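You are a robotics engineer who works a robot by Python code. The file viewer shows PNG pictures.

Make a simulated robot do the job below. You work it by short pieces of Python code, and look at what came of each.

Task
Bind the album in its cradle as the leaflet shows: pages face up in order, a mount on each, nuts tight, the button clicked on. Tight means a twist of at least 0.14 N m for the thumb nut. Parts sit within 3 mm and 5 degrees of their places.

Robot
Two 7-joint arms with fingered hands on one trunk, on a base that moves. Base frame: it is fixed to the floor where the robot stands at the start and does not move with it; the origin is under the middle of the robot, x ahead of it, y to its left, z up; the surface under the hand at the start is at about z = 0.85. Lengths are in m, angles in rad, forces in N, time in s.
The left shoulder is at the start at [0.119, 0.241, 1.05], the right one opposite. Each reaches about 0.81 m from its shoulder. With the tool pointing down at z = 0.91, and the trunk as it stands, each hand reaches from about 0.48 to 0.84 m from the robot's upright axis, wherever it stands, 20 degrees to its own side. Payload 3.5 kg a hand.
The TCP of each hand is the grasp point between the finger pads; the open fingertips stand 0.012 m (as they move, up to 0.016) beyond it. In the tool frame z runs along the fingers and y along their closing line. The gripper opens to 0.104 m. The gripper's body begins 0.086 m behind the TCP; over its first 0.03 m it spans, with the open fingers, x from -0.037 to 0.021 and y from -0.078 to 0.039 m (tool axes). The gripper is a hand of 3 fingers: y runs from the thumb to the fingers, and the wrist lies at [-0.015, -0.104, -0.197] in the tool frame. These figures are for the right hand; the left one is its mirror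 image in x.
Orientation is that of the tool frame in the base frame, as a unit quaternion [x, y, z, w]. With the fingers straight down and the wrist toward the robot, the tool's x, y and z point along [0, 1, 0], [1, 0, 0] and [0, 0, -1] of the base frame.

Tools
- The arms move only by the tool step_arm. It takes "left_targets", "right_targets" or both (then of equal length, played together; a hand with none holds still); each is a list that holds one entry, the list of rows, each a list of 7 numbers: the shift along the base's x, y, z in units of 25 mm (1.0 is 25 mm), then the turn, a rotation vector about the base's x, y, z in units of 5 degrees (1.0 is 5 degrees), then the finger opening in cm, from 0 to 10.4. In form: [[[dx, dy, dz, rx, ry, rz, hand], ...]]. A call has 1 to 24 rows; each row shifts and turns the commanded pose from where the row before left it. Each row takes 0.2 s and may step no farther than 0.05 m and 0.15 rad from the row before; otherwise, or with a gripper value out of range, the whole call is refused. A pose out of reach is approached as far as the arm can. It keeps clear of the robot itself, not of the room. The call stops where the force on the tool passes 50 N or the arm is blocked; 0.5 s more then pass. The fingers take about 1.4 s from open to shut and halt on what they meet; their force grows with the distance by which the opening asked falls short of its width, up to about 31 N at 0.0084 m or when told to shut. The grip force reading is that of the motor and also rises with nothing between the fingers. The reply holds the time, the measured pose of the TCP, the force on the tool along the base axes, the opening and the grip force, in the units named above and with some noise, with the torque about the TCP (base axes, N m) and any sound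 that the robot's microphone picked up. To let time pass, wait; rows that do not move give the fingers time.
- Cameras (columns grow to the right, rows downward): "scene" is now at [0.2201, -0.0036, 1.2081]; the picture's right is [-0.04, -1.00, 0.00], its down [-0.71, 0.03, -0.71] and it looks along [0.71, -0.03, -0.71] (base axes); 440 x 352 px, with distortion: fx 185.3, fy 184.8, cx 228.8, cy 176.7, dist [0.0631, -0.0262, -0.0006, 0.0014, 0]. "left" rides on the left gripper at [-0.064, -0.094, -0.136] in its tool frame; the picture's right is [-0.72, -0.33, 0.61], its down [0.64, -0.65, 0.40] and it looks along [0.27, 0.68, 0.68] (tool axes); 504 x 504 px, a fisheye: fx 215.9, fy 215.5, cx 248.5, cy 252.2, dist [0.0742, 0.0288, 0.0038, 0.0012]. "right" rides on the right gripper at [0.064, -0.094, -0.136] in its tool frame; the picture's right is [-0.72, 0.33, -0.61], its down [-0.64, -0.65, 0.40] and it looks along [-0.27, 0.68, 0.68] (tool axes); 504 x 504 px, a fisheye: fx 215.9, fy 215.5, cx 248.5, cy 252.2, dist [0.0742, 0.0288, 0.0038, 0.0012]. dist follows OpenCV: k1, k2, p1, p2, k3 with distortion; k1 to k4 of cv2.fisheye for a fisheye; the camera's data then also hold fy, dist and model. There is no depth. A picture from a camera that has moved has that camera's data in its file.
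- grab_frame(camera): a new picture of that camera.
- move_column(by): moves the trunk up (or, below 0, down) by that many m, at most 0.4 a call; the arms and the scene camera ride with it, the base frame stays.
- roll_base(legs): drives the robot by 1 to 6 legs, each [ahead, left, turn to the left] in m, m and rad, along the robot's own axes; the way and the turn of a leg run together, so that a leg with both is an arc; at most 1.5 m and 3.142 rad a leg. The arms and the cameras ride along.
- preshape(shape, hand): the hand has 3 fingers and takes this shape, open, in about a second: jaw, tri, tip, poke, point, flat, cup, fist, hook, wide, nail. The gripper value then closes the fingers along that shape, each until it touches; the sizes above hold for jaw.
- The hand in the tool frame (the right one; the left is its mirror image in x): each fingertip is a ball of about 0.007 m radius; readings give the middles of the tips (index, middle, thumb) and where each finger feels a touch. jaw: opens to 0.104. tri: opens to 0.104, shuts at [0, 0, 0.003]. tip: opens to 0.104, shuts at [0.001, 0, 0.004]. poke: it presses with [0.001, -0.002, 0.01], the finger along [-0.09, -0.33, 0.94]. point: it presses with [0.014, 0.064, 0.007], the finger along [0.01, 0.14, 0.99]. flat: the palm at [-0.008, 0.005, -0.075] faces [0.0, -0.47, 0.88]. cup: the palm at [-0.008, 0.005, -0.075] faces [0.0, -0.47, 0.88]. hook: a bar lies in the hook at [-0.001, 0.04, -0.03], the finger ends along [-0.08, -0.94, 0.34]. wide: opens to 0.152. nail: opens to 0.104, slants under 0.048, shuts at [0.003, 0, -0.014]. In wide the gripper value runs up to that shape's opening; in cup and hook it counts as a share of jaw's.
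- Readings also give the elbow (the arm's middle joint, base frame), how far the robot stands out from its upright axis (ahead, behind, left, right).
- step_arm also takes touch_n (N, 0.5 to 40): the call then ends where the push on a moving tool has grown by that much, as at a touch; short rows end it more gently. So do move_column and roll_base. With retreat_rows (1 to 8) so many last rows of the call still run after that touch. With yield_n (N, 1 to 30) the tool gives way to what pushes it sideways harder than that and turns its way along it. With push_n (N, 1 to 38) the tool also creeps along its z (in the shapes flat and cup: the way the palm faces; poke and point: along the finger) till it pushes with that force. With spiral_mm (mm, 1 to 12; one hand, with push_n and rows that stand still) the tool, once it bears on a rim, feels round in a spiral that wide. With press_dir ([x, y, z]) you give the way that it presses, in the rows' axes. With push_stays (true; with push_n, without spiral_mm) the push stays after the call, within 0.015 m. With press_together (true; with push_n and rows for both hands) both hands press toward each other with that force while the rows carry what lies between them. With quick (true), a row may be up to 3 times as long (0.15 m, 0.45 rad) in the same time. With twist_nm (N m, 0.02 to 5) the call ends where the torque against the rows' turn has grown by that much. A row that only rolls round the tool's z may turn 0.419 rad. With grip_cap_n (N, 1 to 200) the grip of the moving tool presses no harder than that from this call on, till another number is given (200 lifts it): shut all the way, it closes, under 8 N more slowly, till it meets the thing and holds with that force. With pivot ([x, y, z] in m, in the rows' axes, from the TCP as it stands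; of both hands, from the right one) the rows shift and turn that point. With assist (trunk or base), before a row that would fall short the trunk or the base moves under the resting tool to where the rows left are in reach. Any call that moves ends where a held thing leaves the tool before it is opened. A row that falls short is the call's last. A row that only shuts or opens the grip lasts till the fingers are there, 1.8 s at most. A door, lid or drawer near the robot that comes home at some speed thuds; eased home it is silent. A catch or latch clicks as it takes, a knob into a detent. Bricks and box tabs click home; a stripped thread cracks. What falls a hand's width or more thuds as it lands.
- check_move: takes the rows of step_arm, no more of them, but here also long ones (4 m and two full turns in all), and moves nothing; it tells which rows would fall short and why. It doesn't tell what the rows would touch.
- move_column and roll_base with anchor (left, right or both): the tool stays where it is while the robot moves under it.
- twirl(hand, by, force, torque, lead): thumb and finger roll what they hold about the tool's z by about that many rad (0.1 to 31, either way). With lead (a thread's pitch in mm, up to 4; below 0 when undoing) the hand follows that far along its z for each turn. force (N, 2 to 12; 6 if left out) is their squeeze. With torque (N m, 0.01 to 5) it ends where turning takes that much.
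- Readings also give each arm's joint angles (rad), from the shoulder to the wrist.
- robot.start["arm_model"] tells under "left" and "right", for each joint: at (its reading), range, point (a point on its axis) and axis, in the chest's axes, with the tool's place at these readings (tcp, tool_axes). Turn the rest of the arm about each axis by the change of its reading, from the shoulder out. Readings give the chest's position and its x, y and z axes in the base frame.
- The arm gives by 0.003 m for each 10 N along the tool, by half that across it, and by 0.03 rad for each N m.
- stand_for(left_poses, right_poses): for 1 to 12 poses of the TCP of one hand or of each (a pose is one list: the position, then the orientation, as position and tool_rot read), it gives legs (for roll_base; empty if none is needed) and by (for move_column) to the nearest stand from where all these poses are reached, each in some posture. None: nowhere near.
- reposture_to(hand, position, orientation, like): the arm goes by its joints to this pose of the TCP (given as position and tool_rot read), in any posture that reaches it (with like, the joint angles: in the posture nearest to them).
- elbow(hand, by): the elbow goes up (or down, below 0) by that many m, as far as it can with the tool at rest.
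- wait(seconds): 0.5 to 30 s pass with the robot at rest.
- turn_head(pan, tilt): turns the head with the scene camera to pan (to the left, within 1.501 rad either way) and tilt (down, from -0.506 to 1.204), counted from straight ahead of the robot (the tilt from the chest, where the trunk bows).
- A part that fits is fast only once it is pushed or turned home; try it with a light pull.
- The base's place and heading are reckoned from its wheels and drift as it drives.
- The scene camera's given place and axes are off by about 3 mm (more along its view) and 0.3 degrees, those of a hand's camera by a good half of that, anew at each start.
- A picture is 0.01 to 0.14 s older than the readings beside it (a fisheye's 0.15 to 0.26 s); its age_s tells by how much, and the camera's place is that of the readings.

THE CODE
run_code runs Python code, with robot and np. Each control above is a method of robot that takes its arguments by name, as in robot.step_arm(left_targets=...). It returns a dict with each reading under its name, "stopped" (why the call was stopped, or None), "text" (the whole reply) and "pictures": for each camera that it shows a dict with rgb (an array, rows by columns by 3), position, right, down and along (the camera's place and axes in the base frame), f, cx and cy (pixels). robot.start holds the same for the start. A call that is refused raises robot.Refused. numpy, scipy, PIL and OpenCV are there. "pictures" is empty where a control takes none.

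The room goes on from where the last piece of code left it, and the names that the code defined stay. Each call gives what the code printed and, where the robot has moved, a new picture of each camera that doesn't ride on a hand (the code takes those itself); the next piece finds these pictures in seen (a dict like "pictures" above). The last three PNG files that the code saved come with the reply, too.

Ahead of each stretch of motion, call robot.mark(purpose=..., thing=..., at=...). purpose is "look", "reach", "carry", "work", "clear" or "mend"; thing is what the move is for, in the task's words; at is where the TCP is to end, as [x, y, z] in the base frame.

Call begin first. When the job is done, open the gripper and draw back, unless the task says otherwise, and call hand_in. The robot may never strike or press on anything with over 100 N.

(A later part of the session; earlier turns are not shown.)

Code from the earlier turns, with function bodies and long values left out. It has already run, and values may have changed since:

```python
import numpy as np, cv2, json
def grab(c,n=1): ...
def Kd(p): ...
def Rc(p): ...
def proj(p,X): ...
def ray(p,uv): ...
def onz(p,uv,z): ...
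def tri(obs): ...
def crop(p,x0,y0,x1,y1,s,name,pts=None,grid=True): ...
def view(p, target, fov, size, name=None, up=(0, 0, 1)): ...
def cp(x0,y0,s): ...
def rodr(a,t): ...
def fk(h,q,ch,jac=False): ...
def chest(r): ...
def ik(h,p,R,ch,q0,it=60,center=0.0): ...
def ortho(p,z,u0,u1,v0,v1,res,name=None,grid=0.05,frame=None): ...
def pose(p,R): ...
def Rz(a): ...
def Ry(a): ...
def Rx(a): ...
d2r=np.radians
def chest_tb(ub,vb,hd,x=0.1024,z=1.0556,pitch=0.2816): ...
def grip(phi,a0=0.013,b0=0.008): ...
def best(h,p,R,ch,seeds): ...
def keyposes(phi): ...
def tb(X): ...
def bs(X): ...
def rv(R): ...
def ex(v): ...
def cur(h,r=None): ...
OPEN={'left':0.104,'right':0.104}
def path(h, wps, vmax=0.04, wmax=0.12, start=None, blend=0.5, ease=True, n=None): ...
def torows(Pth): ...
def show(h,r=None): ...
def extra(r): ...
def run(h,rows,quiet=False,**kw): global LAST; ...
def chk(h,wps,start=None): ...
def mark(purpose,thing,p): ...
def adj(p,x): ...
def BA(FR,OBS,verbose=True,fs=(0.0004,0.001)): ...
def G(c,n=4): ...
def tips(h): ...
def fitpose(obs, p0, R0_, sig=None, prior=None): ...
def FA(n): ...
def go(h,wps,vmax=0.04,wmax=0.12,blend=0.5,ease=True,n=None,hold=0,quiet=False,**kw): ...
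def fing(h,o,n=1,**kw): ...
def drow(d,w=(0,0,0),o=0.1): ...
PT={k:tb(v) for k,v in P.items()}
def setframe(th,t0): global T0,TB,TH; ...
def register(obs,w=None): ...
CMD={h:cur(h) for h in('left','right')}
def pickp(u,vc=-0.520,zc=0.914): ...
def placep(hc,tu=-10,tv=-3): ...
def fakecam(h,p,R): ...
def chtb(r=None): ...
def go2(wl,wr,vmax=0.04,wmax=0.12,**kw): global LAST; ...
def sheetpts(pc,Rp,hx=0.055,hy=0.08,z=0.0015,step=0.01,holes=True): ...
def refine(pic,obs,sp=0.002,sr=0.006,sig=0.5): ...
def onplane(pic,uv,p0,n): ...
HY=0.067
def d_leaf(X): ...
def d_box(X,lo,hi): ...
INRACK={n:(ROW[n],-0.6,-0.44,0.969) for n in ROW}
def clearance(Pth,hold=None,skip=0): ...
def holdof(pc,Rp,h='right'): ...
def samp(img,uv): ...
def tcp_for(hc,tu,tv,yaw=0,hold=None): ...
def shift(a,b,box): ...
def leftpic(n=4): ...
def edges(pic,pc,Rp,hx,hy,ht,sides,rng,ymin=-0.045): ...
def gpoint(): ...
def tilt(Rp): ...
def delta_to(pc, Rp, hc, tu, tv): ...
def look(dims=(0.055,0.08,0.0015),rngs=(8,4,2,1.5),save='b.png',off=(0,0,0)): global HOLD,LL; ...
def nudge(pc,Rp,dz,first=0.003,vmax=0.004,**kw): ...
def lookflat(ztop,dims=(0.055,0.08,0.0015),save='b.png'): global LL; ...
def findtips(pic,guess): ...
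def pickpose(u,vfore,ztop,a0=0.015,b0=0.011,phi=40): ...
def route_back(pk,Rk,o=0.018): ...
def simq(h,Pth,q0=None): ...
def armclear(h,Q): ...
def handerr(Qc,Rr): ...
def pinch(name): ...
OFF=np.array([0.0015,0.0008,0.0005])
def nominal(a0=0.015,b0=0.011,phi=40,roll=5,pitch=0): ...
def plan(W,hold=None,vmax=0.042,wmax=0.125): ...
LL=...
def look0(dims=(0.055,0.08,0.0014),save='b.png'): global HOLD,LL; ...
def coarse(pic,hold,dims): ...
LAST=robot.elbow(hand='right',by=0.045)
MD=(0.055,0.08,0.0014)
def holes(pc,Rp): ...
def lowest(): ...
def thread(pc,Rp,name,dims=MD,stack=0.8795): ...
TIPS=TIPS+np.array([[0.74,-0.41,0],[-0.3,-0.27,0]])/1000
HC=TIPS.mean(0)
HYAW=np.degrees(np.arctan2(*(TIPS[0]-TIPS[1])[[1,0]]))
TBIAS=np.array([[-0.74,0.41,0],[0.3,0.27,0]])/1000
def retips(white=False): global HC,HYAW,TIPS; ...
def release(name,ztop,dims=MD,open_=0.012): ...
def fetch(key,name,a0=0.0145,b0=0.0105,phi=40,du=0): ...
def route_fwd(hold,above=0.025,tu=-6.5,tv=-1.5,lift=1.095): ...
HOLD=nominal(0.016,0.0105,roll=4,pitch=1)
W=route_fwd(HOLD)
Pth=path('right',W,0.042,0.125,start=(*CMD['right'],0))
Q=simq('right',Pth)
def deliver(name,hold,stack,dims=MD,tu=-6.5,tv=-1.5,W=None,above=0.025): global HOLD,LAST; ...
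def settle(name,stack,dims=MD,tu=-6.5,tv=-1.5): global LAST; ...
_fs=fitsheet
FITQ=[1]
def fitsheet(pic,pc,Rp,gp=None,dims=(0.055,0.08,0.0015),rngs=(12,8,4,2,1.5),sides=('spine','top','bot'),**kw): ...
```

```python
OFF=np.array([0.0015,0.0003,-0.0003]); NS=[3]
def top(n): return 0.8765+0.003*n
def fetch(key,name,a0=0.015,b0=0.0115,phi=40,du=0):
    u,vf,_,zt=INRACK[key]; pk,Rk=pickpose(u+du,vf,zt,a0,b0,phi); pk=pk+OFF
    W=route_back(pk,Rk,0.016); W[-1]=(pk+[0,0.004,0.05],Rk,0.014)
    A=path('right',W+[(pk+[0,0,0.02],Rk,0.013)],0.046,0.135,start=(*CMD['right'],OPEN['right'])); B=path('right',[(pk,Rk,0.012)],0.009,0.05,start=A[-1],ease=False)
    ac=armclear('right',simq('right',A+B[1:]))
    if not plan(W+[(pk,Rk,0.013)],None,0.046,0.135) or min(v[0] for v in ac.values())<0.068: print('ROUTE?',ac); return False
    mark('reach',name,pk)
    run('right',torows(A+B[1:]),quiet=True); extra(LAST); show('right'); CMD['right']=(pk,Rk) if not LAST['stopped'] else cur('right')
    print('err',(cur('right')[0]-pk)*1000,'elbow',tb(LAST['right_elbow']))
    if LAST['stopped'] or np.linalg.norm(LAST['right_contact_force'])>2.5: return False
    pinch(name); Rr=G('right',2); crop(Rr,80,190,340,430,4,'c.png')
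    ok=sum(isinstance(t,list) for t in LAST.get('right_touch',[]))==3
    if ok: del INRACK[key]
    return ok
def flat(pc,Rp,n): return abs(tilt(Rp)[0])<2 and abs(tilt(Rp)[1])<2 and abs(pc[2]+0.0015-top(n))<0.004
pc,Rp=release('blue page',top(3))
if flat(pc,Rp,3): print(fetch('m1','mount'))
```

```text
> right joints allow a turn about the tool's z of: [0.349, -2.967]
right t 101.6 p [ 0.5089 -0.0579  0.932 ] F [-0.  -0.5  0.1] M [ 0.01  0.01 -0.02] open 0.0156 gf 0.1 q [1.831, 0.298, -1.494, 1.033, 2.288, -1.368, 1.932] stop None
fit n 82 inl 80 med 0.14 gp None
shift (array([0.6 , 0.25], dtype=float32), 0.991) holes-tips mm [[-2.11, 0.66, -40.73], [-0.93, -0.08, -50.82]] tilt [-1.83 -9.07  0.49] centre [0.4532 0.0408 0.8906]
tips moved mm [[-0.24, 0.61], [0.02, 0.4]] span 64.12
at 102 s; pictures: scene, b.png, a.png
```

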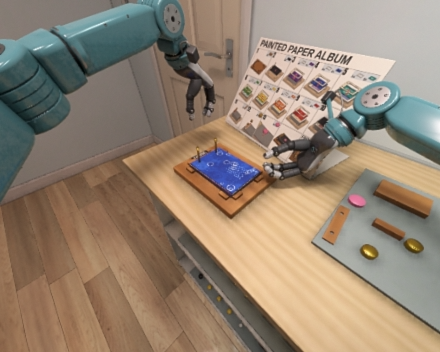

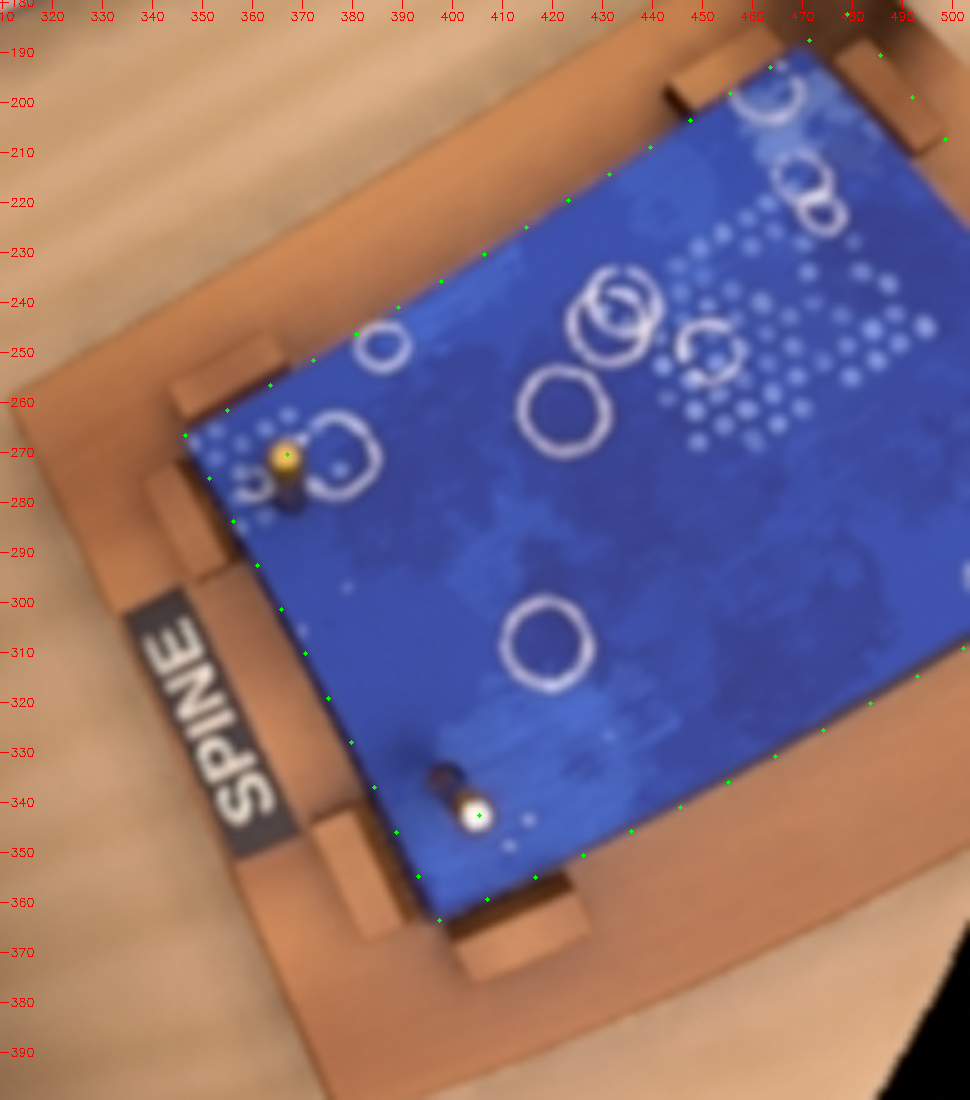

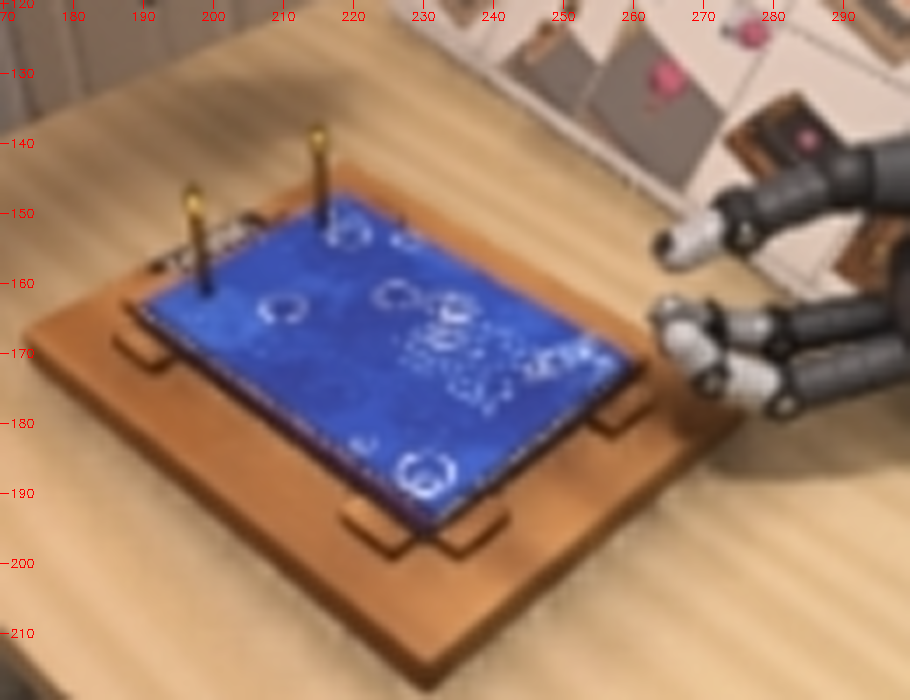

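```python
a_=cp(170,120,7)
SREF=G('scene',6); ob=[(PT['cr_fl'],a_(345,160)),(PT['cr_nr'],a_(424,666)),(PT['cr_nl'],a_(20,334)),(TIPS[0],a_(318,124)),(TIPS[1],a_(191,187))]
SQ,e=refine(SREF,ob); print(e.tolist())
def scenepic():
    S=G('scene',4); d,cc=shift(SREF,S,(168,160,215,215)); Q=dict(SQ); Q['rgb']=S['rgb']; Q['rgbf']=S['rgbf']; Q['cx']=SQ['cx']+d[0]; Q['cy']=SQ['cy']+d[1]; return Q
def release(name,ztop,dims=MD,open_=0.012):
    global LL
    mark('clear',name,CMD['right'][0]+[0.004,-0.036,0.002])
    fing('right',open_,1,quiet=True)
    go('right',[(CMD['right'][0]+[0.004,-0.036,0.002],None,open_+0.002)],vmax=0.011,quiet=True); extra(LAST); show('right')
    inspect(name,ztop,dims)
def inspect(name,ztop,dims=MD):
    global LL
    LL=leftpic(); retips(name=='mount'); C=np.array([[HC[0]+a*dims[0],HC[1]-HY+b*dims[1],ztop] for a in(-1,1) for b in(-1,1)])
    crop(LL,310,170,504,400,4,'b.png',proj(LL,bs(np.vstack([sheetpts(np.array([HC[0],HC[1]-HY,ztop]),np.eye(3),dims[0],dims[1],0,holes=False),TIPS]))))
    S=scenepic(); crop(S,175,125,285,210,9,'a.png',proj(S,bs(C)))
HM=lambda: (np.array([0.0165,-0.004,0.078]),Rx(d2r(3.5))@Ry(d2r(-1))@nominal(roll=1)[1])
HP=lambda: (np.array([0.0125,0.0,0.078]),Rx(d2r(0.7))@Ry(d2r(-2.8))@nominal(roll=3)[1])
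if fetch('m1','mount'): print(deliver('mount',HM(),top(3)))
```

```text
[[0.1, -0.2], [-0.0, -0.2], [0.2, -0.4], [-0.1, 0.4], [-0.1, 0.6]]
19 rows {'hand-leaf': (0.043, 1), 'hand-rack': (-0.004, 19), 'hand-table': (0.013, 1)} 
 arm {'leaf': (0.079, 0), 'rack': (0.08, 0), 'table': (0.101, 19)}
every row is in reach
right fingertips at the last pose, as now bent (base frame): [[0.683, -0.628, 0.962], [0.686, -0.64, 0.951], [0.656, -0.639, 0.958]]
  > right joints allow a turn about the tool's z of: [2.793, -1.396]
right t 106.5 p [ 0.5112 -0.7763  0.9608] F [ 0.6 -0.2 -1. ] M [-0.01 -0.02 -0.01] open 0.0134 gf 0.1 q [2.494, 2.335, -1.398, 1.672, 1.883, -1.641, 0.164] stop None
err [0.9993 0.617  0.9188] elbow [ 0.1999 -0.8079  0.9439]
pinch 0 [[0.0057, -0.0014, 0.0042], [-0.0107, -0.0001, 0.003], [-0.0004, -0.0036, 0.002]] 31.0 0.0022 107.6
24 rows {'hand-leaf': (0.045, 24), 'hand-rack': (0.024, 1), 'hand-table': (0.045, 24), 'sheet-leaf': (0.143, 17), 'sheet-rack': (0.016, 4), 'sheet-table': (-0.012, 1)} 
 arm {'leaf': (0.1, 24), 'rack': (0.095, 22), 'table': (0.121, 0)}
every row is in reach
right fingertips at the last pose, as now bent (base frame): [[0.486, 0.102, 0.971], [0.479, 0.088, 0.97], [0.483, 0.098, 0.983]]
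  > right_touch: [[0.0056, 0.001, 0.0036], [-0.0116, -0.0001, 0.0027], [0.0009, -0.0023, 0.0014]]
  > right joints allow a turn about the tool's z of: [0.175, -2.967]
right t 112.9 p [ 0.5005 -0.0217  0.9755] F [-0.3 -0.2 -0.4] M [-0.01 -0.08  0.01] open 0.0001 gf 30.7 q [1.808, 0.073, -1.15, 0.773, 1.977, -1.604, 1.976] stop None
elbow [ 0.4908 -0.3775  1.0475]
coarse [142, 142, 140, 140, 139, 138]
fit n 69 inl 69 med 0.06 gp [ 45.5 -64.1  -2.4]
shift (array([1.12, 0.12], dtype=float32), 0.945) holes-tips mm [[-5.51, 1.2, 27.37], [-5.35, -0.9, 27.08]] tilt [-6.98 -0.26  2.14] hold [ 0.0163 -0.0075  0.0786] [ 4.2882 -2.7689  2.0957]
{'leaf': (0.086, 5), 'rack': (0.064, 5), 'table': (0.165, 5)} (0.03, 5)
ELBOW?
False
at 113 s; pictures: scene, c.png, a.png
```

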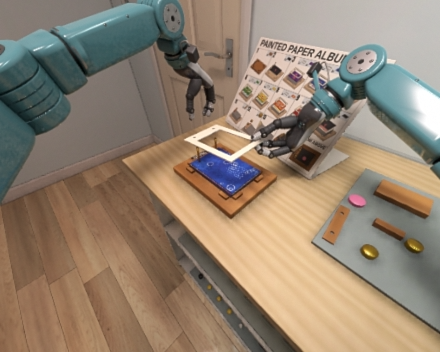

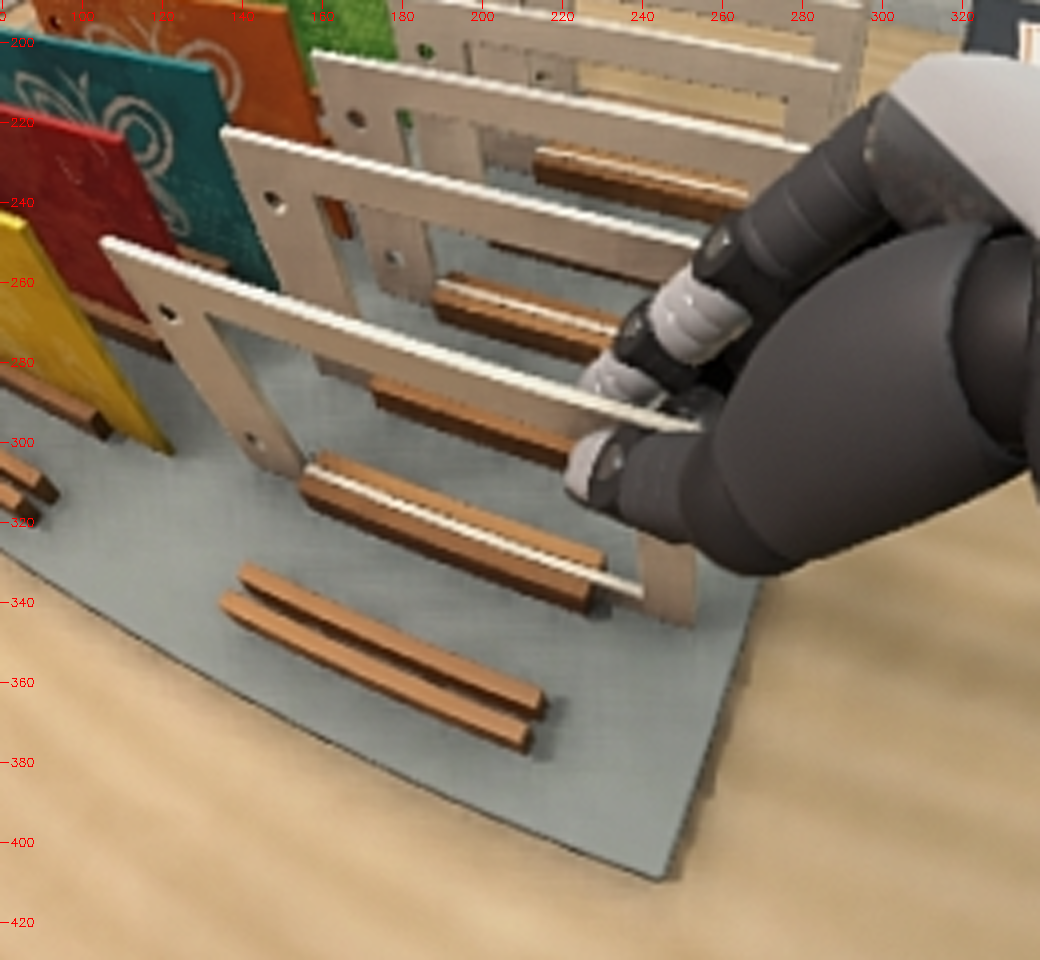

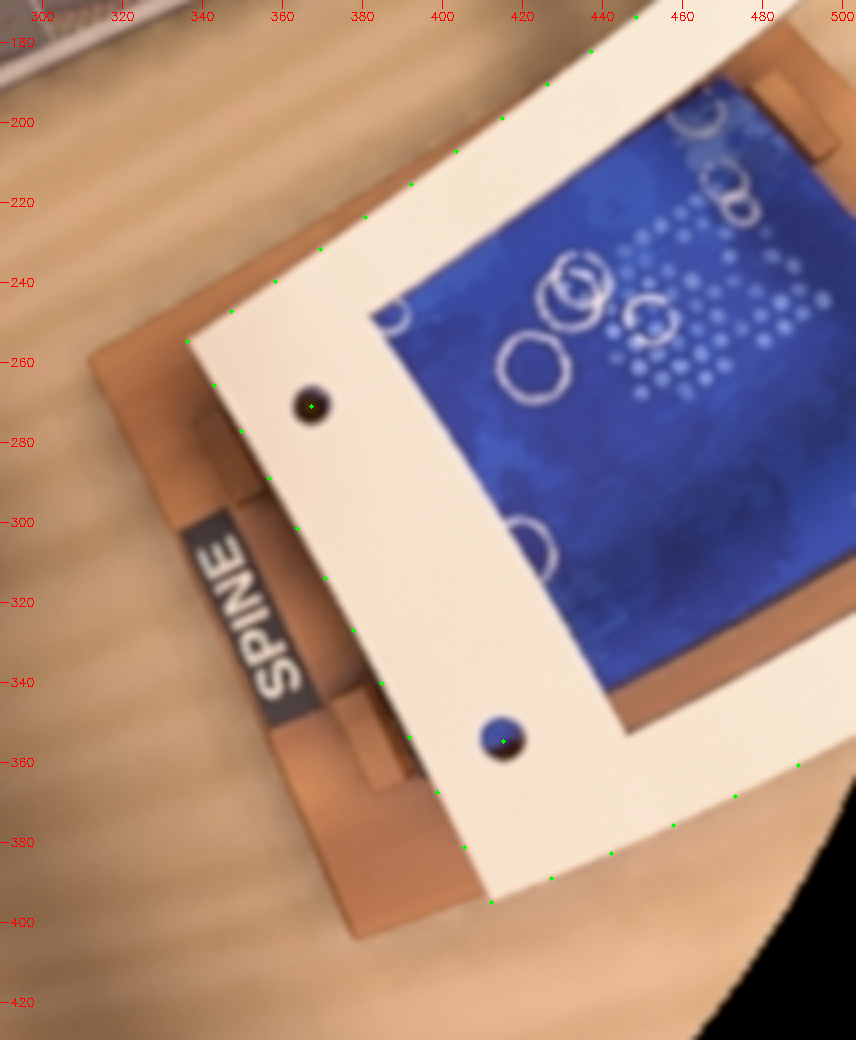

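```python
LAST=robot.elbow(hand='right',by=0.035); extra(LAST); print(tb(LAST['right_elbow']))
if settle('mount',top(3)):
    release('mount',top(4))
```

```text
> right_touch: [[0.0064, 0.001, 0.0048], [-0.0116, 0.0004, 0.0028], [0.0008, -0.0018, 0.0026]]
[ 0.492  -0.3847  1.0815]
coarse [143, 143, 143, 143, 141, 141]
fit n 70 inl 70 med 0.06 gp [ 45.6 -64.9  -2.7]
shift (array([0.83, 0.26], dtype=float32), 0.916) holes-tips mm [[-2.76, 2.52, 29.92], [-2.62, 1.67, 28.83]] tilt [-6.06 -0.98  0.95] hold [ 0.0182 -0.0081  0.0789] [ 4.285  -1.7518  1.1532]
{'leaf': (0.082, 6), 'rack': (0.099, 6), 'table': (0.203, 6)} (0.027, 6)
fit n 73 inl 73 med 0.05 gp [ 46.  -64.2  -2.1]
shift (array([0.72, 0.05], dtype=float32), 0.952) holes-tips mm [[-1.08, -0.41, 9.96], [-0.95, -0.64, 9.11]] tilt [-5.12 -0.76  0.44]
fit n 75 inl 75 med 0.05 gp [ 44.5 -65.7  -2.7]
shift (array([0.75, 0.21], dtype=float32), 0.95) holes-tips mm [[0.75, 0.83, -1.4], [0.87, 0.88, -1.91]] tilt [-3.42 -0.46  0.22]
room 0.00890633077183034
fit n 76 inl 76 med 0.06 gp [ 45.9 -64.3  -3.3]
shift (array([0.74, 0.17], dtype=float32), 0.961) holes-tips mm [[0.23, -0.14, -8.45], [0.38, 0.41, -10.67]] tilt [-2.18 -1.99 -0.28]
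right t 117.5 p [ 0.5011 -0.0247  0.9283] F [ 0.5 -0.5 -0.5] M [-0.07 -0.03 -0.02] open 0.0001 gf 31.6 q [1.904, 0.155, -1.614, 0.873, 2.367, -1.367, 1.866] stop None
  > right joints allow a turn about the tool's z of: [0.349, -2.967]
right t 120.1 p [ 0.5051 -0.0621  0.931 ] F [-0.2 -0.5  0.5] M [-0.01  0.   -0.03] open 0.014 gf 0.1 q [1.908, 0.302, -1.604, 1.065, 2.351, -1.34, 1.904] stop None
tips moved mm [[0.32, -0.46], [-0.06, -0.3]] span 64.5
at 120 s; pictures: scene, b.png, a.png
```

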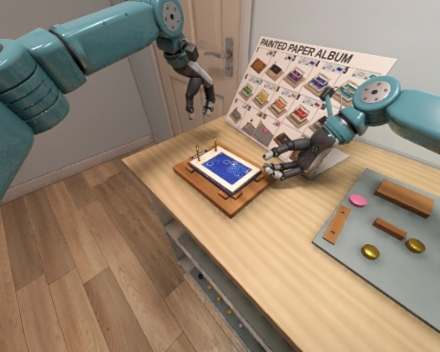

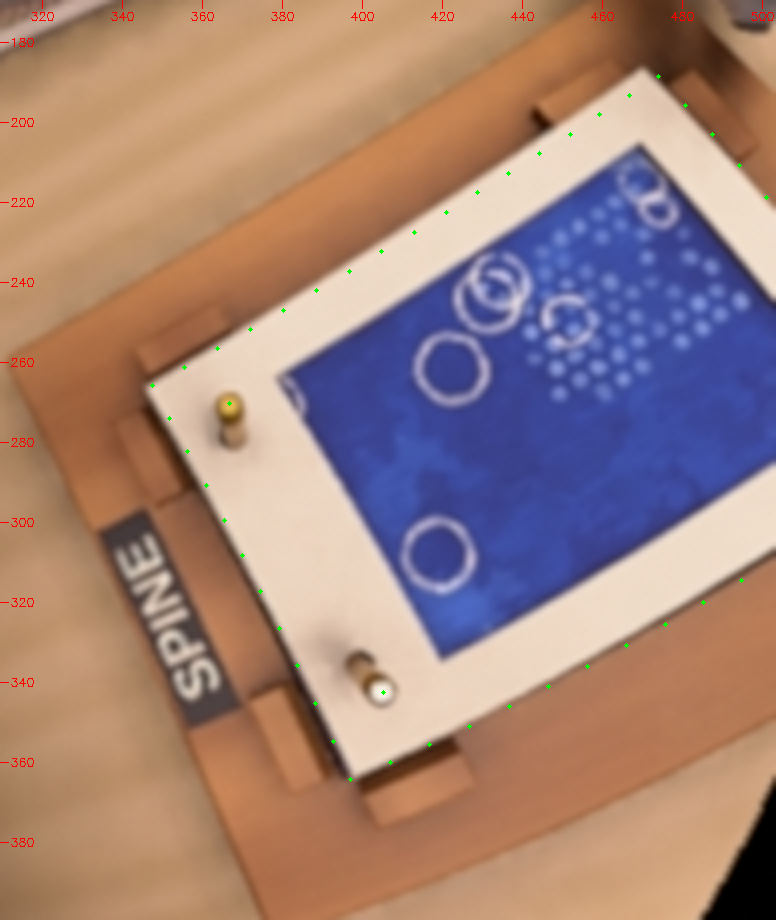

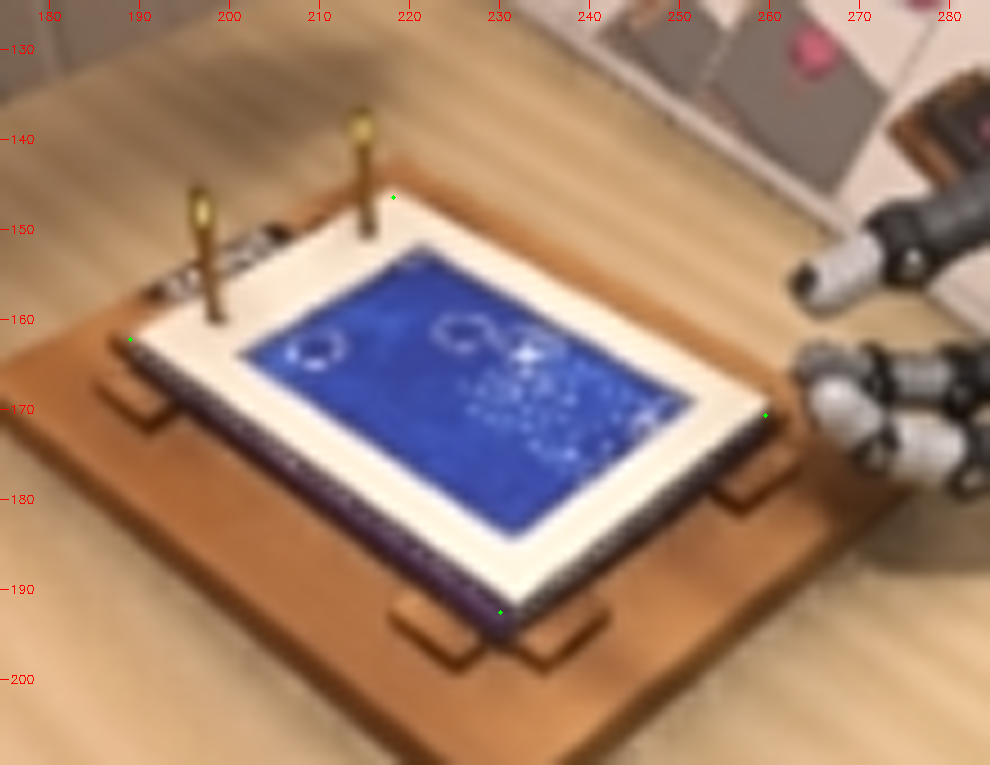

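```python
def route_back(pk,Rk,o=0.018,f=(0.3,0.75),z=(1.02,1.06),st=None,uu=0.525):
    p,R=st or CMD['right']; w=rv(Rk@R.T); F=lambda t: ex(t*w)@R
    v2=min(-0.42,pk[1]+0.17) if pk[1]<-0.7 else -0.43
    return [([uu,-0.22,z[0]],F(f[0]),o),([0.35*0.53+0.65*pk[0],v2,z[1]],F(f[1]),o),(pk+[0,0.01,0.055],Rk,o)]
def route_fwd(hold,above=0.025,tu=-6.5,tv=-1.5,lift=1.095,f=(0.25,0.7),st=None,z=1.045):
    p,R=st or CMD['right']; p1,R1=tcp_for(HC+[0,0,above],tu,tv,HYAW,hold); w=rv(R1@R.T); F=lambda t: ex(t*w)@R
    if p[1]<-0.7: W=[([p[0],p[1]+0.006,lift+0.01],R,0),([0.4*0.54+0.6*p[0],-0.53,lift+0.005],F(f[0]),0)]
    else: W=[([p[0],p[1]+0.004,p[2]+0.07],R,0),([p[0]*0.7+0.3*0.55,-0.46,lift],F(0.05),0)]
    W+=[([0.54,-0.27,z],F(f[1]),0),(p1+[0.006,-0.06,0.02],F(0.96),0),(p1,R1,0)]
    return W
def cyc(key,hold,fb,zb,ff):
    u,vf,_,zt=INRACK[key]; pk,Rk=pickpose(u,vf,zt)
    A=path('right',route_back(pk,Rk,f=fb,z=zb)+[(pk,Rk,0)],0.046,0.135,start=(*CMD['right'],0)); Qa=simq('right',A)
    W=route_fwd(hold,f=ff,st=(pk,Rk)); B=path('right',W+[(W[-1][0]-[0,0,0.045],W[-1][1],0)],0.042,0.125,start=(pk,Rk,0)); Qb=simq('right',B,Qa[-1])
    return round(fk('right',Qb[-1],chtb())[2][3][2],3),round(Qb[-1][2],2),armclear('right',Qa),armclear('right',Qb)
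for key in('teal','m2'):
  for fb,zb,ff in(((0.3,0.75),(1.02,1.06),(0.25,0.7)),((0.3,0.75),(1.04,1.10),(0.25,0.7)),((0.5,0.9),(1.02,1.06),(0.25,0.7)),((0.15,0.6),(1.02,1.06),(0.25,0.7)),((0.3,0.75),(1.02,1.06),(0.45,0.85)),((0.3,0.75),(1.02,1.06),(0.1,0.55))):
    print(key,fb,zb,ff,cyc(key,HM() if key[0]=='m' else HP(),fb,zb,ff))
```

```text
teal (0.3, 0.75) (1.02, 1.06) (0.25, 0.7) (np.float64(1.056), np.float64(-1.6), {'leaf': (0.087, 0), 'rack': (0.095, 0), 'table': (0.113, 15)}, {'leaf': (0.076, 22), 'rack': (0.093, 22), 'table': (0.113, 0)})
teal (0.3, 0.75) (1.04, 1.1) (0.25, 0.7) (np.float64(1.057), np.float64(-1.61), {'leaf': (0.087, 0), 'rack': (0.095, 0), 'table': (0.11, 16)}, {'leaf': (0.076, 22), 'rack': (0.094, 22), 'table': (0.11, 0)})
teal (0.5, 0.9) (1.02, 1.06) (0.25, 0.7) (np.float64(1.061), np.float64(-1.65), {'leaf': (0.087, 0), 'rack': (0.095, 0), 'table': (0.103, 17)}, {'leaf': (0.076, 22), 'rack': (0.097, 22), 'table': (0.103, 0)})
teal (0.15, 0.6) (1.02, 1.06) (0.25, 0.7) (np.float64(1.051), np.float64(-1.56), {'leaf': (0.087, 0), 'rack': (0.095, 0), 'table': (0.121, 17)}, {'leaf': (0.076, 22), 'rack': (0.089, 22), 'table': (0.121, 0)})
teal (0.3, 0.75) (1.02, 1.06) (0.45, 0.85) (np.float64(1.058), np.float64(-1.62), {'leaf': (0.087, 0), 'rack': (0.095, 0), 'table': (0.113, 15)}, {'leaf': (0.076, 24), 'rack': (0.095, 24), 'table': (0.113, 0)})
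teal (0.3, 0.75) (1.02, 1.06) (0.1, 0.55) (np.float64(1.053), np.float64(-1.58), {'leaf': (0.087, 0), 'rack': (0.095, 0), 'table': (0.113, 15)}, {'leaf': (0.076, 21), 'rack': (0.091, 21), 'table': (0.113, 0)})
m2 (0.3, 0.75) (1.02, 1.06) (0.25, 0.7) (np.float64(1.058), np.float64(-1.57), {'leaf': (0.087, 0), 'rack': (0.095, 0), 'table': (0.088, 19)}, {'leaf': (0.08, 25), 'rack': (0.1, 25), 'table': (0.088, 0)})
m2 (0.3, 0.75) (1.04, 1.1) (0.25, 0.7) (np.float64(1.061), np.float64(-1.61), {'leaf': (0.087, 0), 'rack': (0.095, 0), 'table': (0.082, 20)}, {'leaf': (0.08, 25), 'rack': (0.103, 25), 'table': (0.082, 0)})
m2 (0.5, 0.9) (1.02, 1.06) (0.25, 0.7) (np.float64(1.061), np.float64(-1.6), {'leaf': (0.087, 0), 'rack': (0.095, 0), 'table': (0.083, 21)}, {'leaf': (0.08, 25), 'rack': (0.102, 25), 'table': (0.083, 0)})
m2 (0.15, 0.6) (1.02, 1.06) (0.25, 0.7) (np.float64(1.055), np.float64(-1.54), {'leaf': (0.087, 0), 'rack': (0.095, 0), 'table': (0.092, 20)}, {'leaf': (0.08, 25), 'rack': (0.098, 25), 'table': (0.092, 0)})
m2 (0.3, 0.75) (1.02, 1.06) (0.45, 0.85) (np.float64(1.058), np.float64(-1.57), {'leaf': (0.087, 0), 'rack': (0.095, 0), 'table': (0.088, 19)}, {'leaf': (0.08, 25), 'rack': (0.1, 25), 'table': (0.088, 0)})
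m2 (0.3, 0.75) (1.02, 1.06) (0.1, 0.55) (np.float64(1.058), np.float64(-1.57), {'leaf': (0.087, 0), 'rack': (0.095, 0), 'table': (0.088, 19)}, {'leaf': (0.079, 25), 'rack': (0.1, 25), 'table': (0.088, 0)})
at 120 s; pictures: none, as the robot has not moved
```

```python
def settle(name,stack,dims=MD,tu=-6.5,tv=-1.5):
    global LAST
    for k in range(2):
        pc,Rp=look0(dims,'a.png')
        if abs((gpoint()-pc)@Rp[:,2])>0.005 or FITQ[0]<0.85: print('FIT?'); return False
        p1,R1=delta_to(pc,Rp,HC+[-0.0002,-0.0007,0.0045],tu,tv)
        Pth=path('right',[(p1,R1,0),(p1-[0,0,0.026],R1,0)],0.014,0.05,start=(*CMD['right'],0)); ac=armclear('right',simq('right',Pth)); print(ac,clearance(Pth)['hand-leaf'])
        if ac['leaf'][0]<0.066: print('LEAFLET?'); return False
        if ac['rack'][0]>=0.072: break
        if k: print('ELBOW?'); return False
        LAST=robot.elbow(hand='right',by=0.035); print('elbow raised',tb(LAST['right_elbow']))
    go('right',[(p1,R1,0)],vmax=0.014,wmax=0.05,quiet=True)
    pc,Rp=look(dims); h=holes(pc,Rp)
    if FITQ[0]<0.85 or np.abs(h[:,:2]).max()>0.004 or h[:,2].min()<0.0005: print('HOVER?'); return False
    return thread(pc,Rp,name,dims,stack)
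def release(name,ztop,dims=MD,open_=0.012,du=-0.001):
    mark('clear',name,CMD['right'][0]+[du,-0.036,0.002])
    fing('right',open_,1,quiet=True)
    go('right',[(CMD['right'][0]+[du,-0.036,0.002],None,open_+0.002)],vmax=0.011,quiet=True); extra(LAST); show('right')
    inspect(name,ztop,dims)
def sheet(key,name,n,**kw):
    if not fetch(key,name,**kw): print('FETCH?'); return
    if not deliver(name,HM() if key[0]=='m' else HP(),top(n-1)): return
    release(name,top(n))
sheet('teal','teal page',5,b0=0.011)
```

```text
16 rows {'hand-leaf': (0.047, 1), 'hand-rack': (-0.004, 16), 'hand-table': (0.013, 1)} 
 arm {'leaf': (0.087, 0), 'rack': (0.095, 0), 'table': (0.114, 16)}
every row is in reach
right fingertips at the last pose, as now bent (base frame): [[0.707, -0.424, 0.961], [0.71, -0.437, 0.95], [0.68, -0.436, 0.958]]
  > right joints allow a turn about the tool's z of: [1.571, -2.793]
right t 123.9 p [ 0.5805 -0.5867  0.9605] F [ 0.5  0.6 -0.5] M [-0.   -0.01  0.01] open 0.0121 gf 0.1 q [2.471, 2.159, -1.681, 2.159, 1.696, -1.203, 0.745] stop None
err [-0.65    0.2844  0.1188] elbow [ 0.2494 -0.8144  0.9628]
pinch 0 [[0.0054, 0.001, 0.0039], [-0.0141, 0.0014, 0.0024], [-0.0011, -0.0023, 0.0014]] 30.7 0.0 125.4
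21 rows {'hand-leaf': (0.042, 21), 'hand-rack': (0.02, 1), 'hand-table': (0.043, 21), 'sheet-leaf': (0.137, 13), 'sheet-rack': (0.016, 6), 'sheet-table': (-0.016, 1)} 
 arm {'leaf': (0.097, 21), 'rack': (0.112, 20), 'table': (0.116, 0)}
every row is in reach
right fingertips at the last pose, as now bent (base frame): [[0.488, 0.104, 0.97], [0.479, 0.086, 0.971], [0.486, 0.098, 0.982]]
  > right_touch: [[0.0065, 0.001, 0.0046], [-0.0128, 0.0012, 0.0025], [0.0002, -0.003, 0.0028]]
  > right joints allow a turn about the tool's z of: [0.175, -2.967]
right t 130.0 p [ 0.5018 -0.0196  0.9747] F [ 0.1  0.6 -0.5] M [-0.04 -0.02  0.04] open 0.0 gf 30.8 q [1.937, 0.169, -1.567, 0.88, 2.398, -1.358, 1.883] stop None
elbow [ 0.5029 -0.4035  1.0761]
coarse [123, 120, 119, 117, 115, 114]
fit n 72 inl 72 med 0.12 gp [ 47.6 -62.3  -2.6]
shift (array([0.91, 0.18], dtype=float32), 0.873) holes-tips mm [[2.03, 3.73, 37.72], [2.69, 5.63, 33.49]] tilt [-1.82 -3.79 -1.67] hold [ 0.0164 -0.0059  0.0785] [ 2.1803 -0.4638 -1.501 ]
{'leaf': (0.069, 6), 'rack': (0.106, 6), 'table': (0.202, 6)} (0.014, 6)
fit n 74 inl 74 med 0.12 gp [ 48.  -64.9  -1.7]
shift (array([0.78, 0.19], dtype=float32), 0.929) holes-tips mm [[-1.92, 2.09, 3.24], [-1.41, 1.65, 3.1]] tilt [-6.65 -0.13  0.53]
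fit n 75 inl 74 med 0.14 gp [ 48.1 -63.8  -4.1]
shift (array([0.76, 0.14], dtype=float32), 0.954) holes-tips mm [[0.08, 0.15, -4.65], [0.61, 0.13, -6.54]] tilt [-7.03 -1.7  -0.04]
room 0.011085469206862264
fit n 76 inl 75 med 0.11 gp [ 48.8 -64.4  -2.2]
shift (array([0.77, 0.21], dtype=float32), 0.959) holes-tips mm [[0.12, 0.44, -11.48], [0.68, 0.24, -14.0]] tilt [-4.63 -2.27  0.15]
right t 133.8 p [ 0.5052 -0.0242  0.9321] F [ 0.1  0.7 -0.3] M [-0.02  0.01  0.03] open 0.0 gf 31.6 q [1.873, 0.103, -1.581, 0.745, 2.381, -1.45, 1.84] stop None
  > right joints allow a turn about the tool's z of: [0.349, -3.142]
right t 136.3 p [ 0.5016 -0.0595  0.9343] F [ 0.2 -0.4  0.2] M [-0.02  0.    0.01] open 0.0148 gf 0.1 q [1.901, 0.276, -1.614, 1.009, 2.407, -1.377, 1.895] stop None
tips moved mm [[-0.36, 0.39], [0.23, 0.3]] span 63.91
at 136 s; pictures: scene, c.png, b.png, a.png
```

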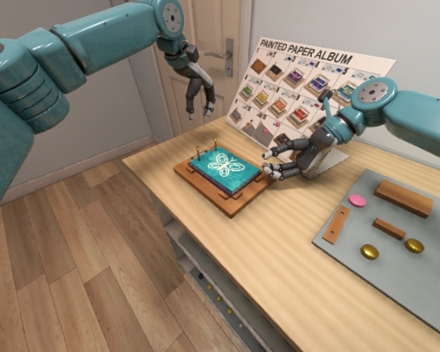

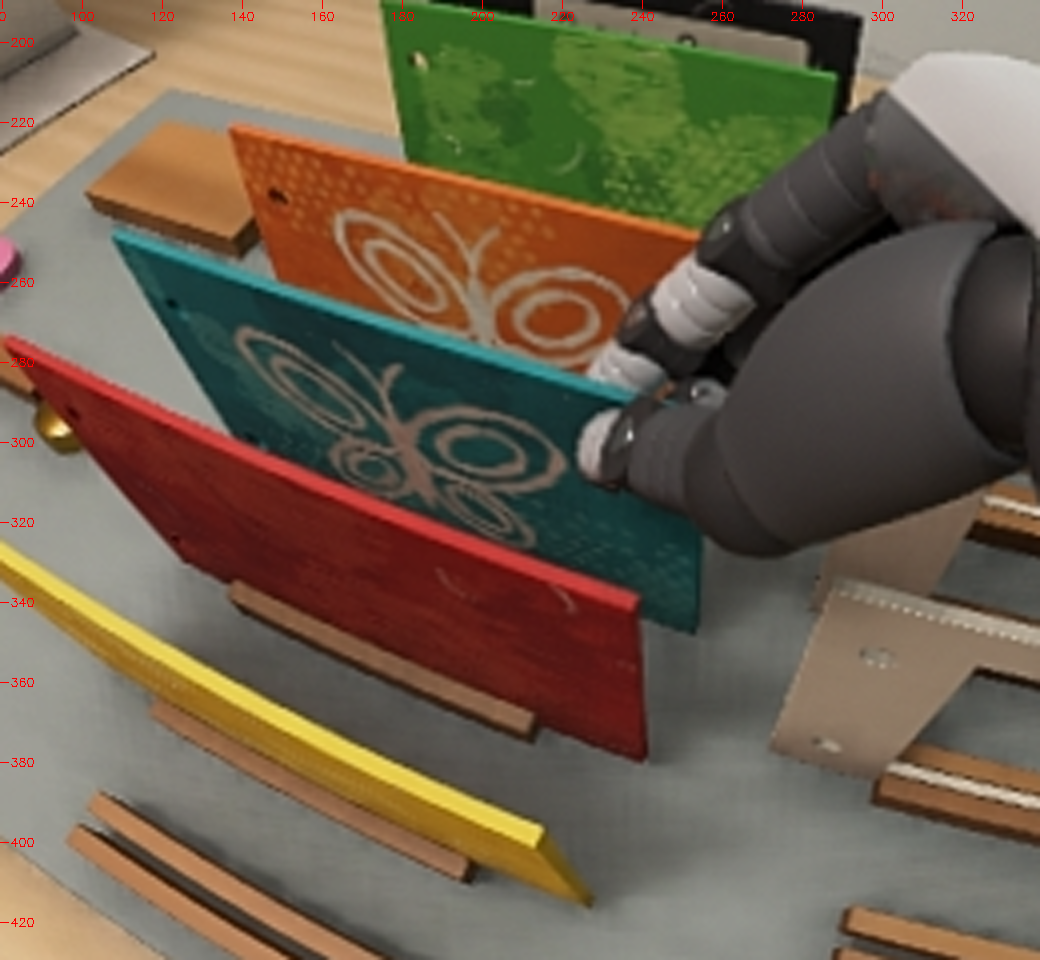

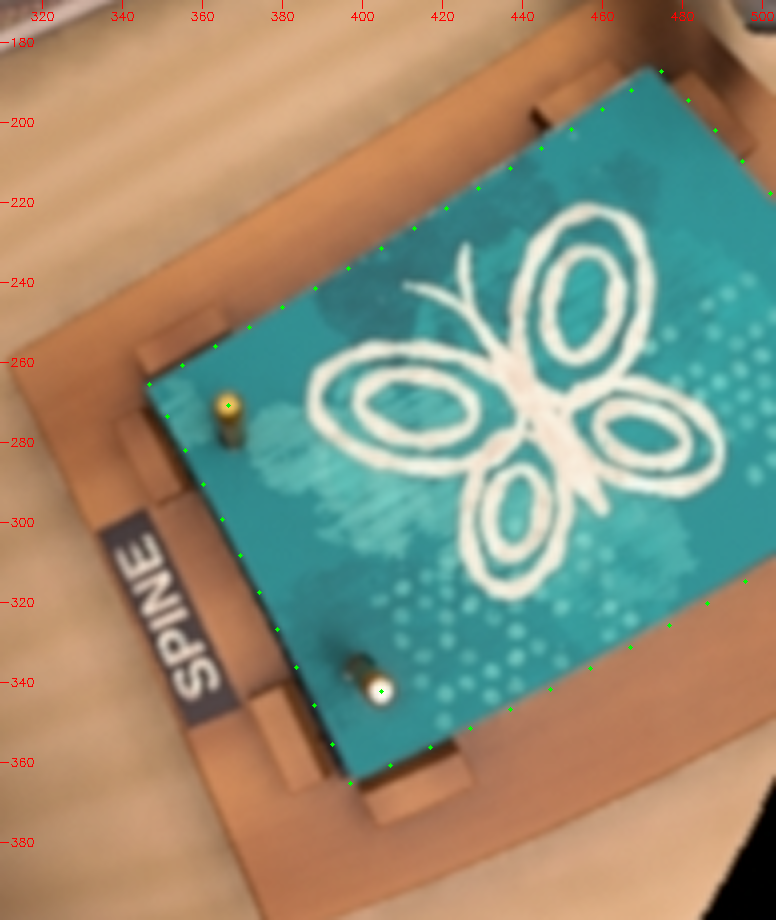

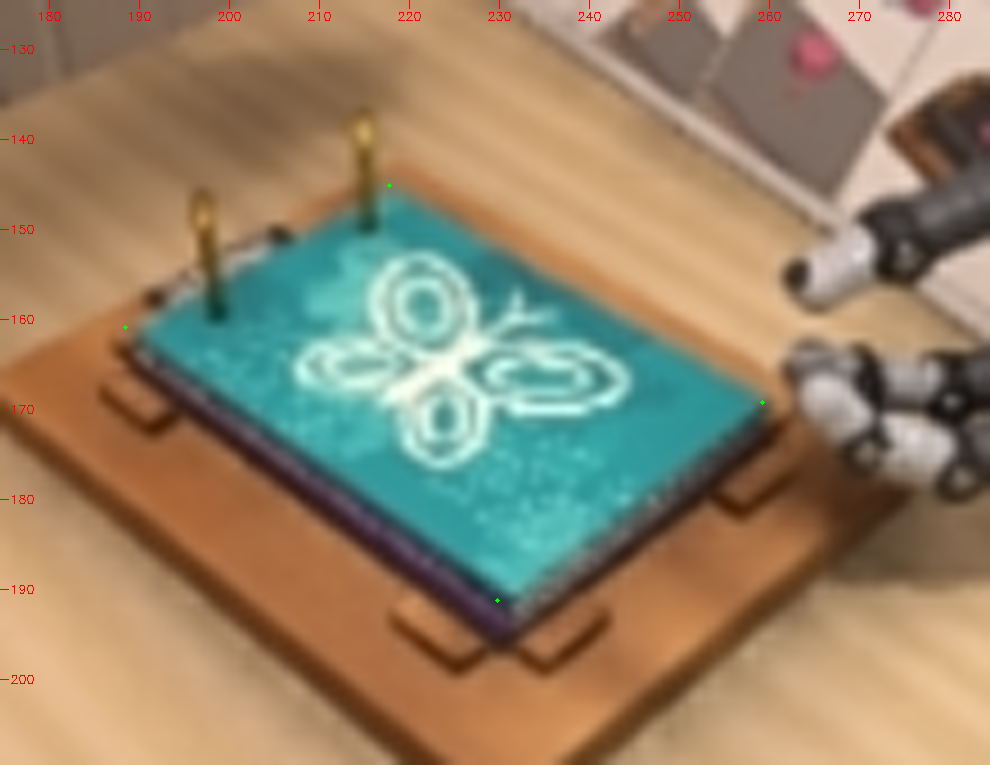

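```python
def sheet(key,name,n,tu=-6.2,tv=-2.8,**kw):
    if not fetch(key,name,**kw): print('FETCH?'); return
    if not deliver(name,HM() if key[0]=='m' else HP(),top(n-1),tu=tu,tv=tv): return
    release(name,top(n))
HP=lambda: (np.array([0.014,-0.003,0.078]),Rx(d2r(1.5))@Ry(d2r(-2))@nominal(roll=1)[1])
HM=lambda: (np.array([0.017,-0.006,0.078]),Rx(d2r(4.2))@Ry(d2r(-1.5))@nominal(roll=1)[1])
sheet('m2','mount',6)
```

```text
19 rows {'hand-leaf': (0.043, 1), 'hand-rack': (-0.004, 19), 'hand-table': (0.015, 1)} 
 arm {'leaf': (0.079, 0), 'rack': (0.094, 0), 'table': (0.085, 19)}
every row is in reach
right fingertips at the last pose, as now bent (base frame): [[0.727, -0.617, 0.961], [0.73, -0.63, 0.95], [0.7, -0.629, 0.958]]
  > right joints allow a turn about the tool's z of: [2.618, -1.222]
right t 141.2 p [ 0.5534 -0.7768  0.9599] F [0.2 0.3 0.2] M [-0.04  0.01  0.02] open 0.0137 gf 0.1 q [2.553, 2.218, -1.482, 1.562, 1.826, -1.609, 0.157] stop None
err [-0.9421  0.15    0.0188] elbow [ 0.2342 -0.8107  0.9536]
pinch 0 [[0.0059, -0.0001, 0.0041], [-0.0113, 0.0014, 0.0039], [0.0002, -0.0028, 0.0028]] 27.6 0.0004 142.3
24 rows {'hand-leaf': (0.052, 24), 'hand-rack': (0.024, 1), 'hand-table': (0.046, 24), 'sheet-leaf': (0.143, 17), 'sheet-rack': (0.016, 4), 'sheet-table': (-0.012, 1)} 
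 arm {'leaf': (0.107, 24), 'rack': (0.112, 23), 'table': (0.109, 0)}
every row is in reach
right fingertips at the last pose, as now bent (base frame): [[0.487, 0.101, 0.968], [0.479, 0.086, 0.968], [0.483, 0.097, 0.984]]
  > right_touch: [[0.0074, 0.0016, 0.0032], [-0.0115, 0.0014, 0.0028], [0.0001, -0.0009, 0.003]]
  > right joints allow a turn about the tool's z of: [0.175, -2.967]
right t 147.6 p [ 0.5016 -0.0236  0.9771] F [-0.6  0.2 -0.3] M [ 0.03 -0.06  0.05] open 0.0004 gf 30.8 q [1.871, 0.119, -1.297, 0.84, 2.098, -1.529, 1.984] stop None
elbow [ 0.4988 -0.3899  1.0603]
coarse [143, 143, 143, 143, 142, 141]
fit n 72 inl 72 med 0.06 gp [ 47.3 -65.   -0.4]
shift (array([0.93, 0.06], dtype=float32), 0.933) holes-tips mm [[1.19, -0.28, 18.9], [1.12, 0.93, 17.48]] tilt [-10.34  -1.29  -1.09] hold [ 0.0189 -0.0024  0.0801] [ 2.7816 -0.4355  5.3096]
{'leaf': (0.082, 6), 'rack': (0.07, 6), 'table': (0.176, 6)} (0.027, 6)
elbow raised [ 0.4923 -0.3925  1.0955]
coarse [145, 144, 142, 141, 139, 138]
fit n 72 inl 72 med 0.04 gp [ 46.3 -64.4  -1.7]
shift (array([ 0.56, -0.14], dtype=float32), 0.918) holes-tips mm [[2.03, 0.85, 19.83], [1.98, 1.9, 17.53]] tilt [-10.04  -2.1   -1.08] hold [ 0.019  -0.0035  0.079 ] [ 2.4618 -0.5552  4.5779]
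{'leaf': (0.081, 5), 'rack': (0.102, 5), 'table': (0.203, 5)} (0.025, 5)
fit n 74 inl 74 med 0.05 gp [ 45.1 -65.   -1.9]
shift (array([0.79, 0.17], dtype=float32), 0.942) holes-tips mm [[-1.07, 0.52, 5.22], [-1.05, -0.04, 1.68]] tilt [-6.6  -3.19  0.36]
fit n 75 inl 75 med 0.06 gp [ 46.  -63.7  -2.2]
shift (array([0.78, 0.2 ], dtype=float32), 0.954) holes-tips mm [[-0.44, -0.02, -2.24], [-0.45, -0.42, -5.3]] tilt [-6.24 -2.76  0.29]
room 0.014708164184707773
fit n 77 inl 77 med 0.06 gp [ 45.5 -65.2  -3.2]
shift (array([0.83, 0.13], dtype=float32), 0.966) holes-tips mm [[0.49, -0.41, -16.38], [0.42, -0.42, -17.64]] tilt [-6.55 -1.14  0.11]
right t 152.1 p [ 0.5019 -0.0253  0.9303] F [ 0.3 -0.1 -0.3] M [ 0.03 -0.02 -0.03] open 0.0004 gf 30.9 q [1.892, 0.182, -1.609, 0.911, 2.361, -1.311, 1.798] stop None
  > right joints allow a turn about the tool's z of: [0.524, -2.967]
right t 155.2 p [ 0.5027 -0.0601  0.9321] F [-0.8 -0.1  0.2] M [0.01 0.02 0.02] open 0.0144 gf 0.1 q [1.897, 0.33, -1.602, 1.119, 2.344, -1.274, 1.845] stop None
tips moved mm [[0.25, -0.42], [-0.26, -0.37]] span 64.42
at 155 s; pictures: scene, c.png, b.png, a.png
```

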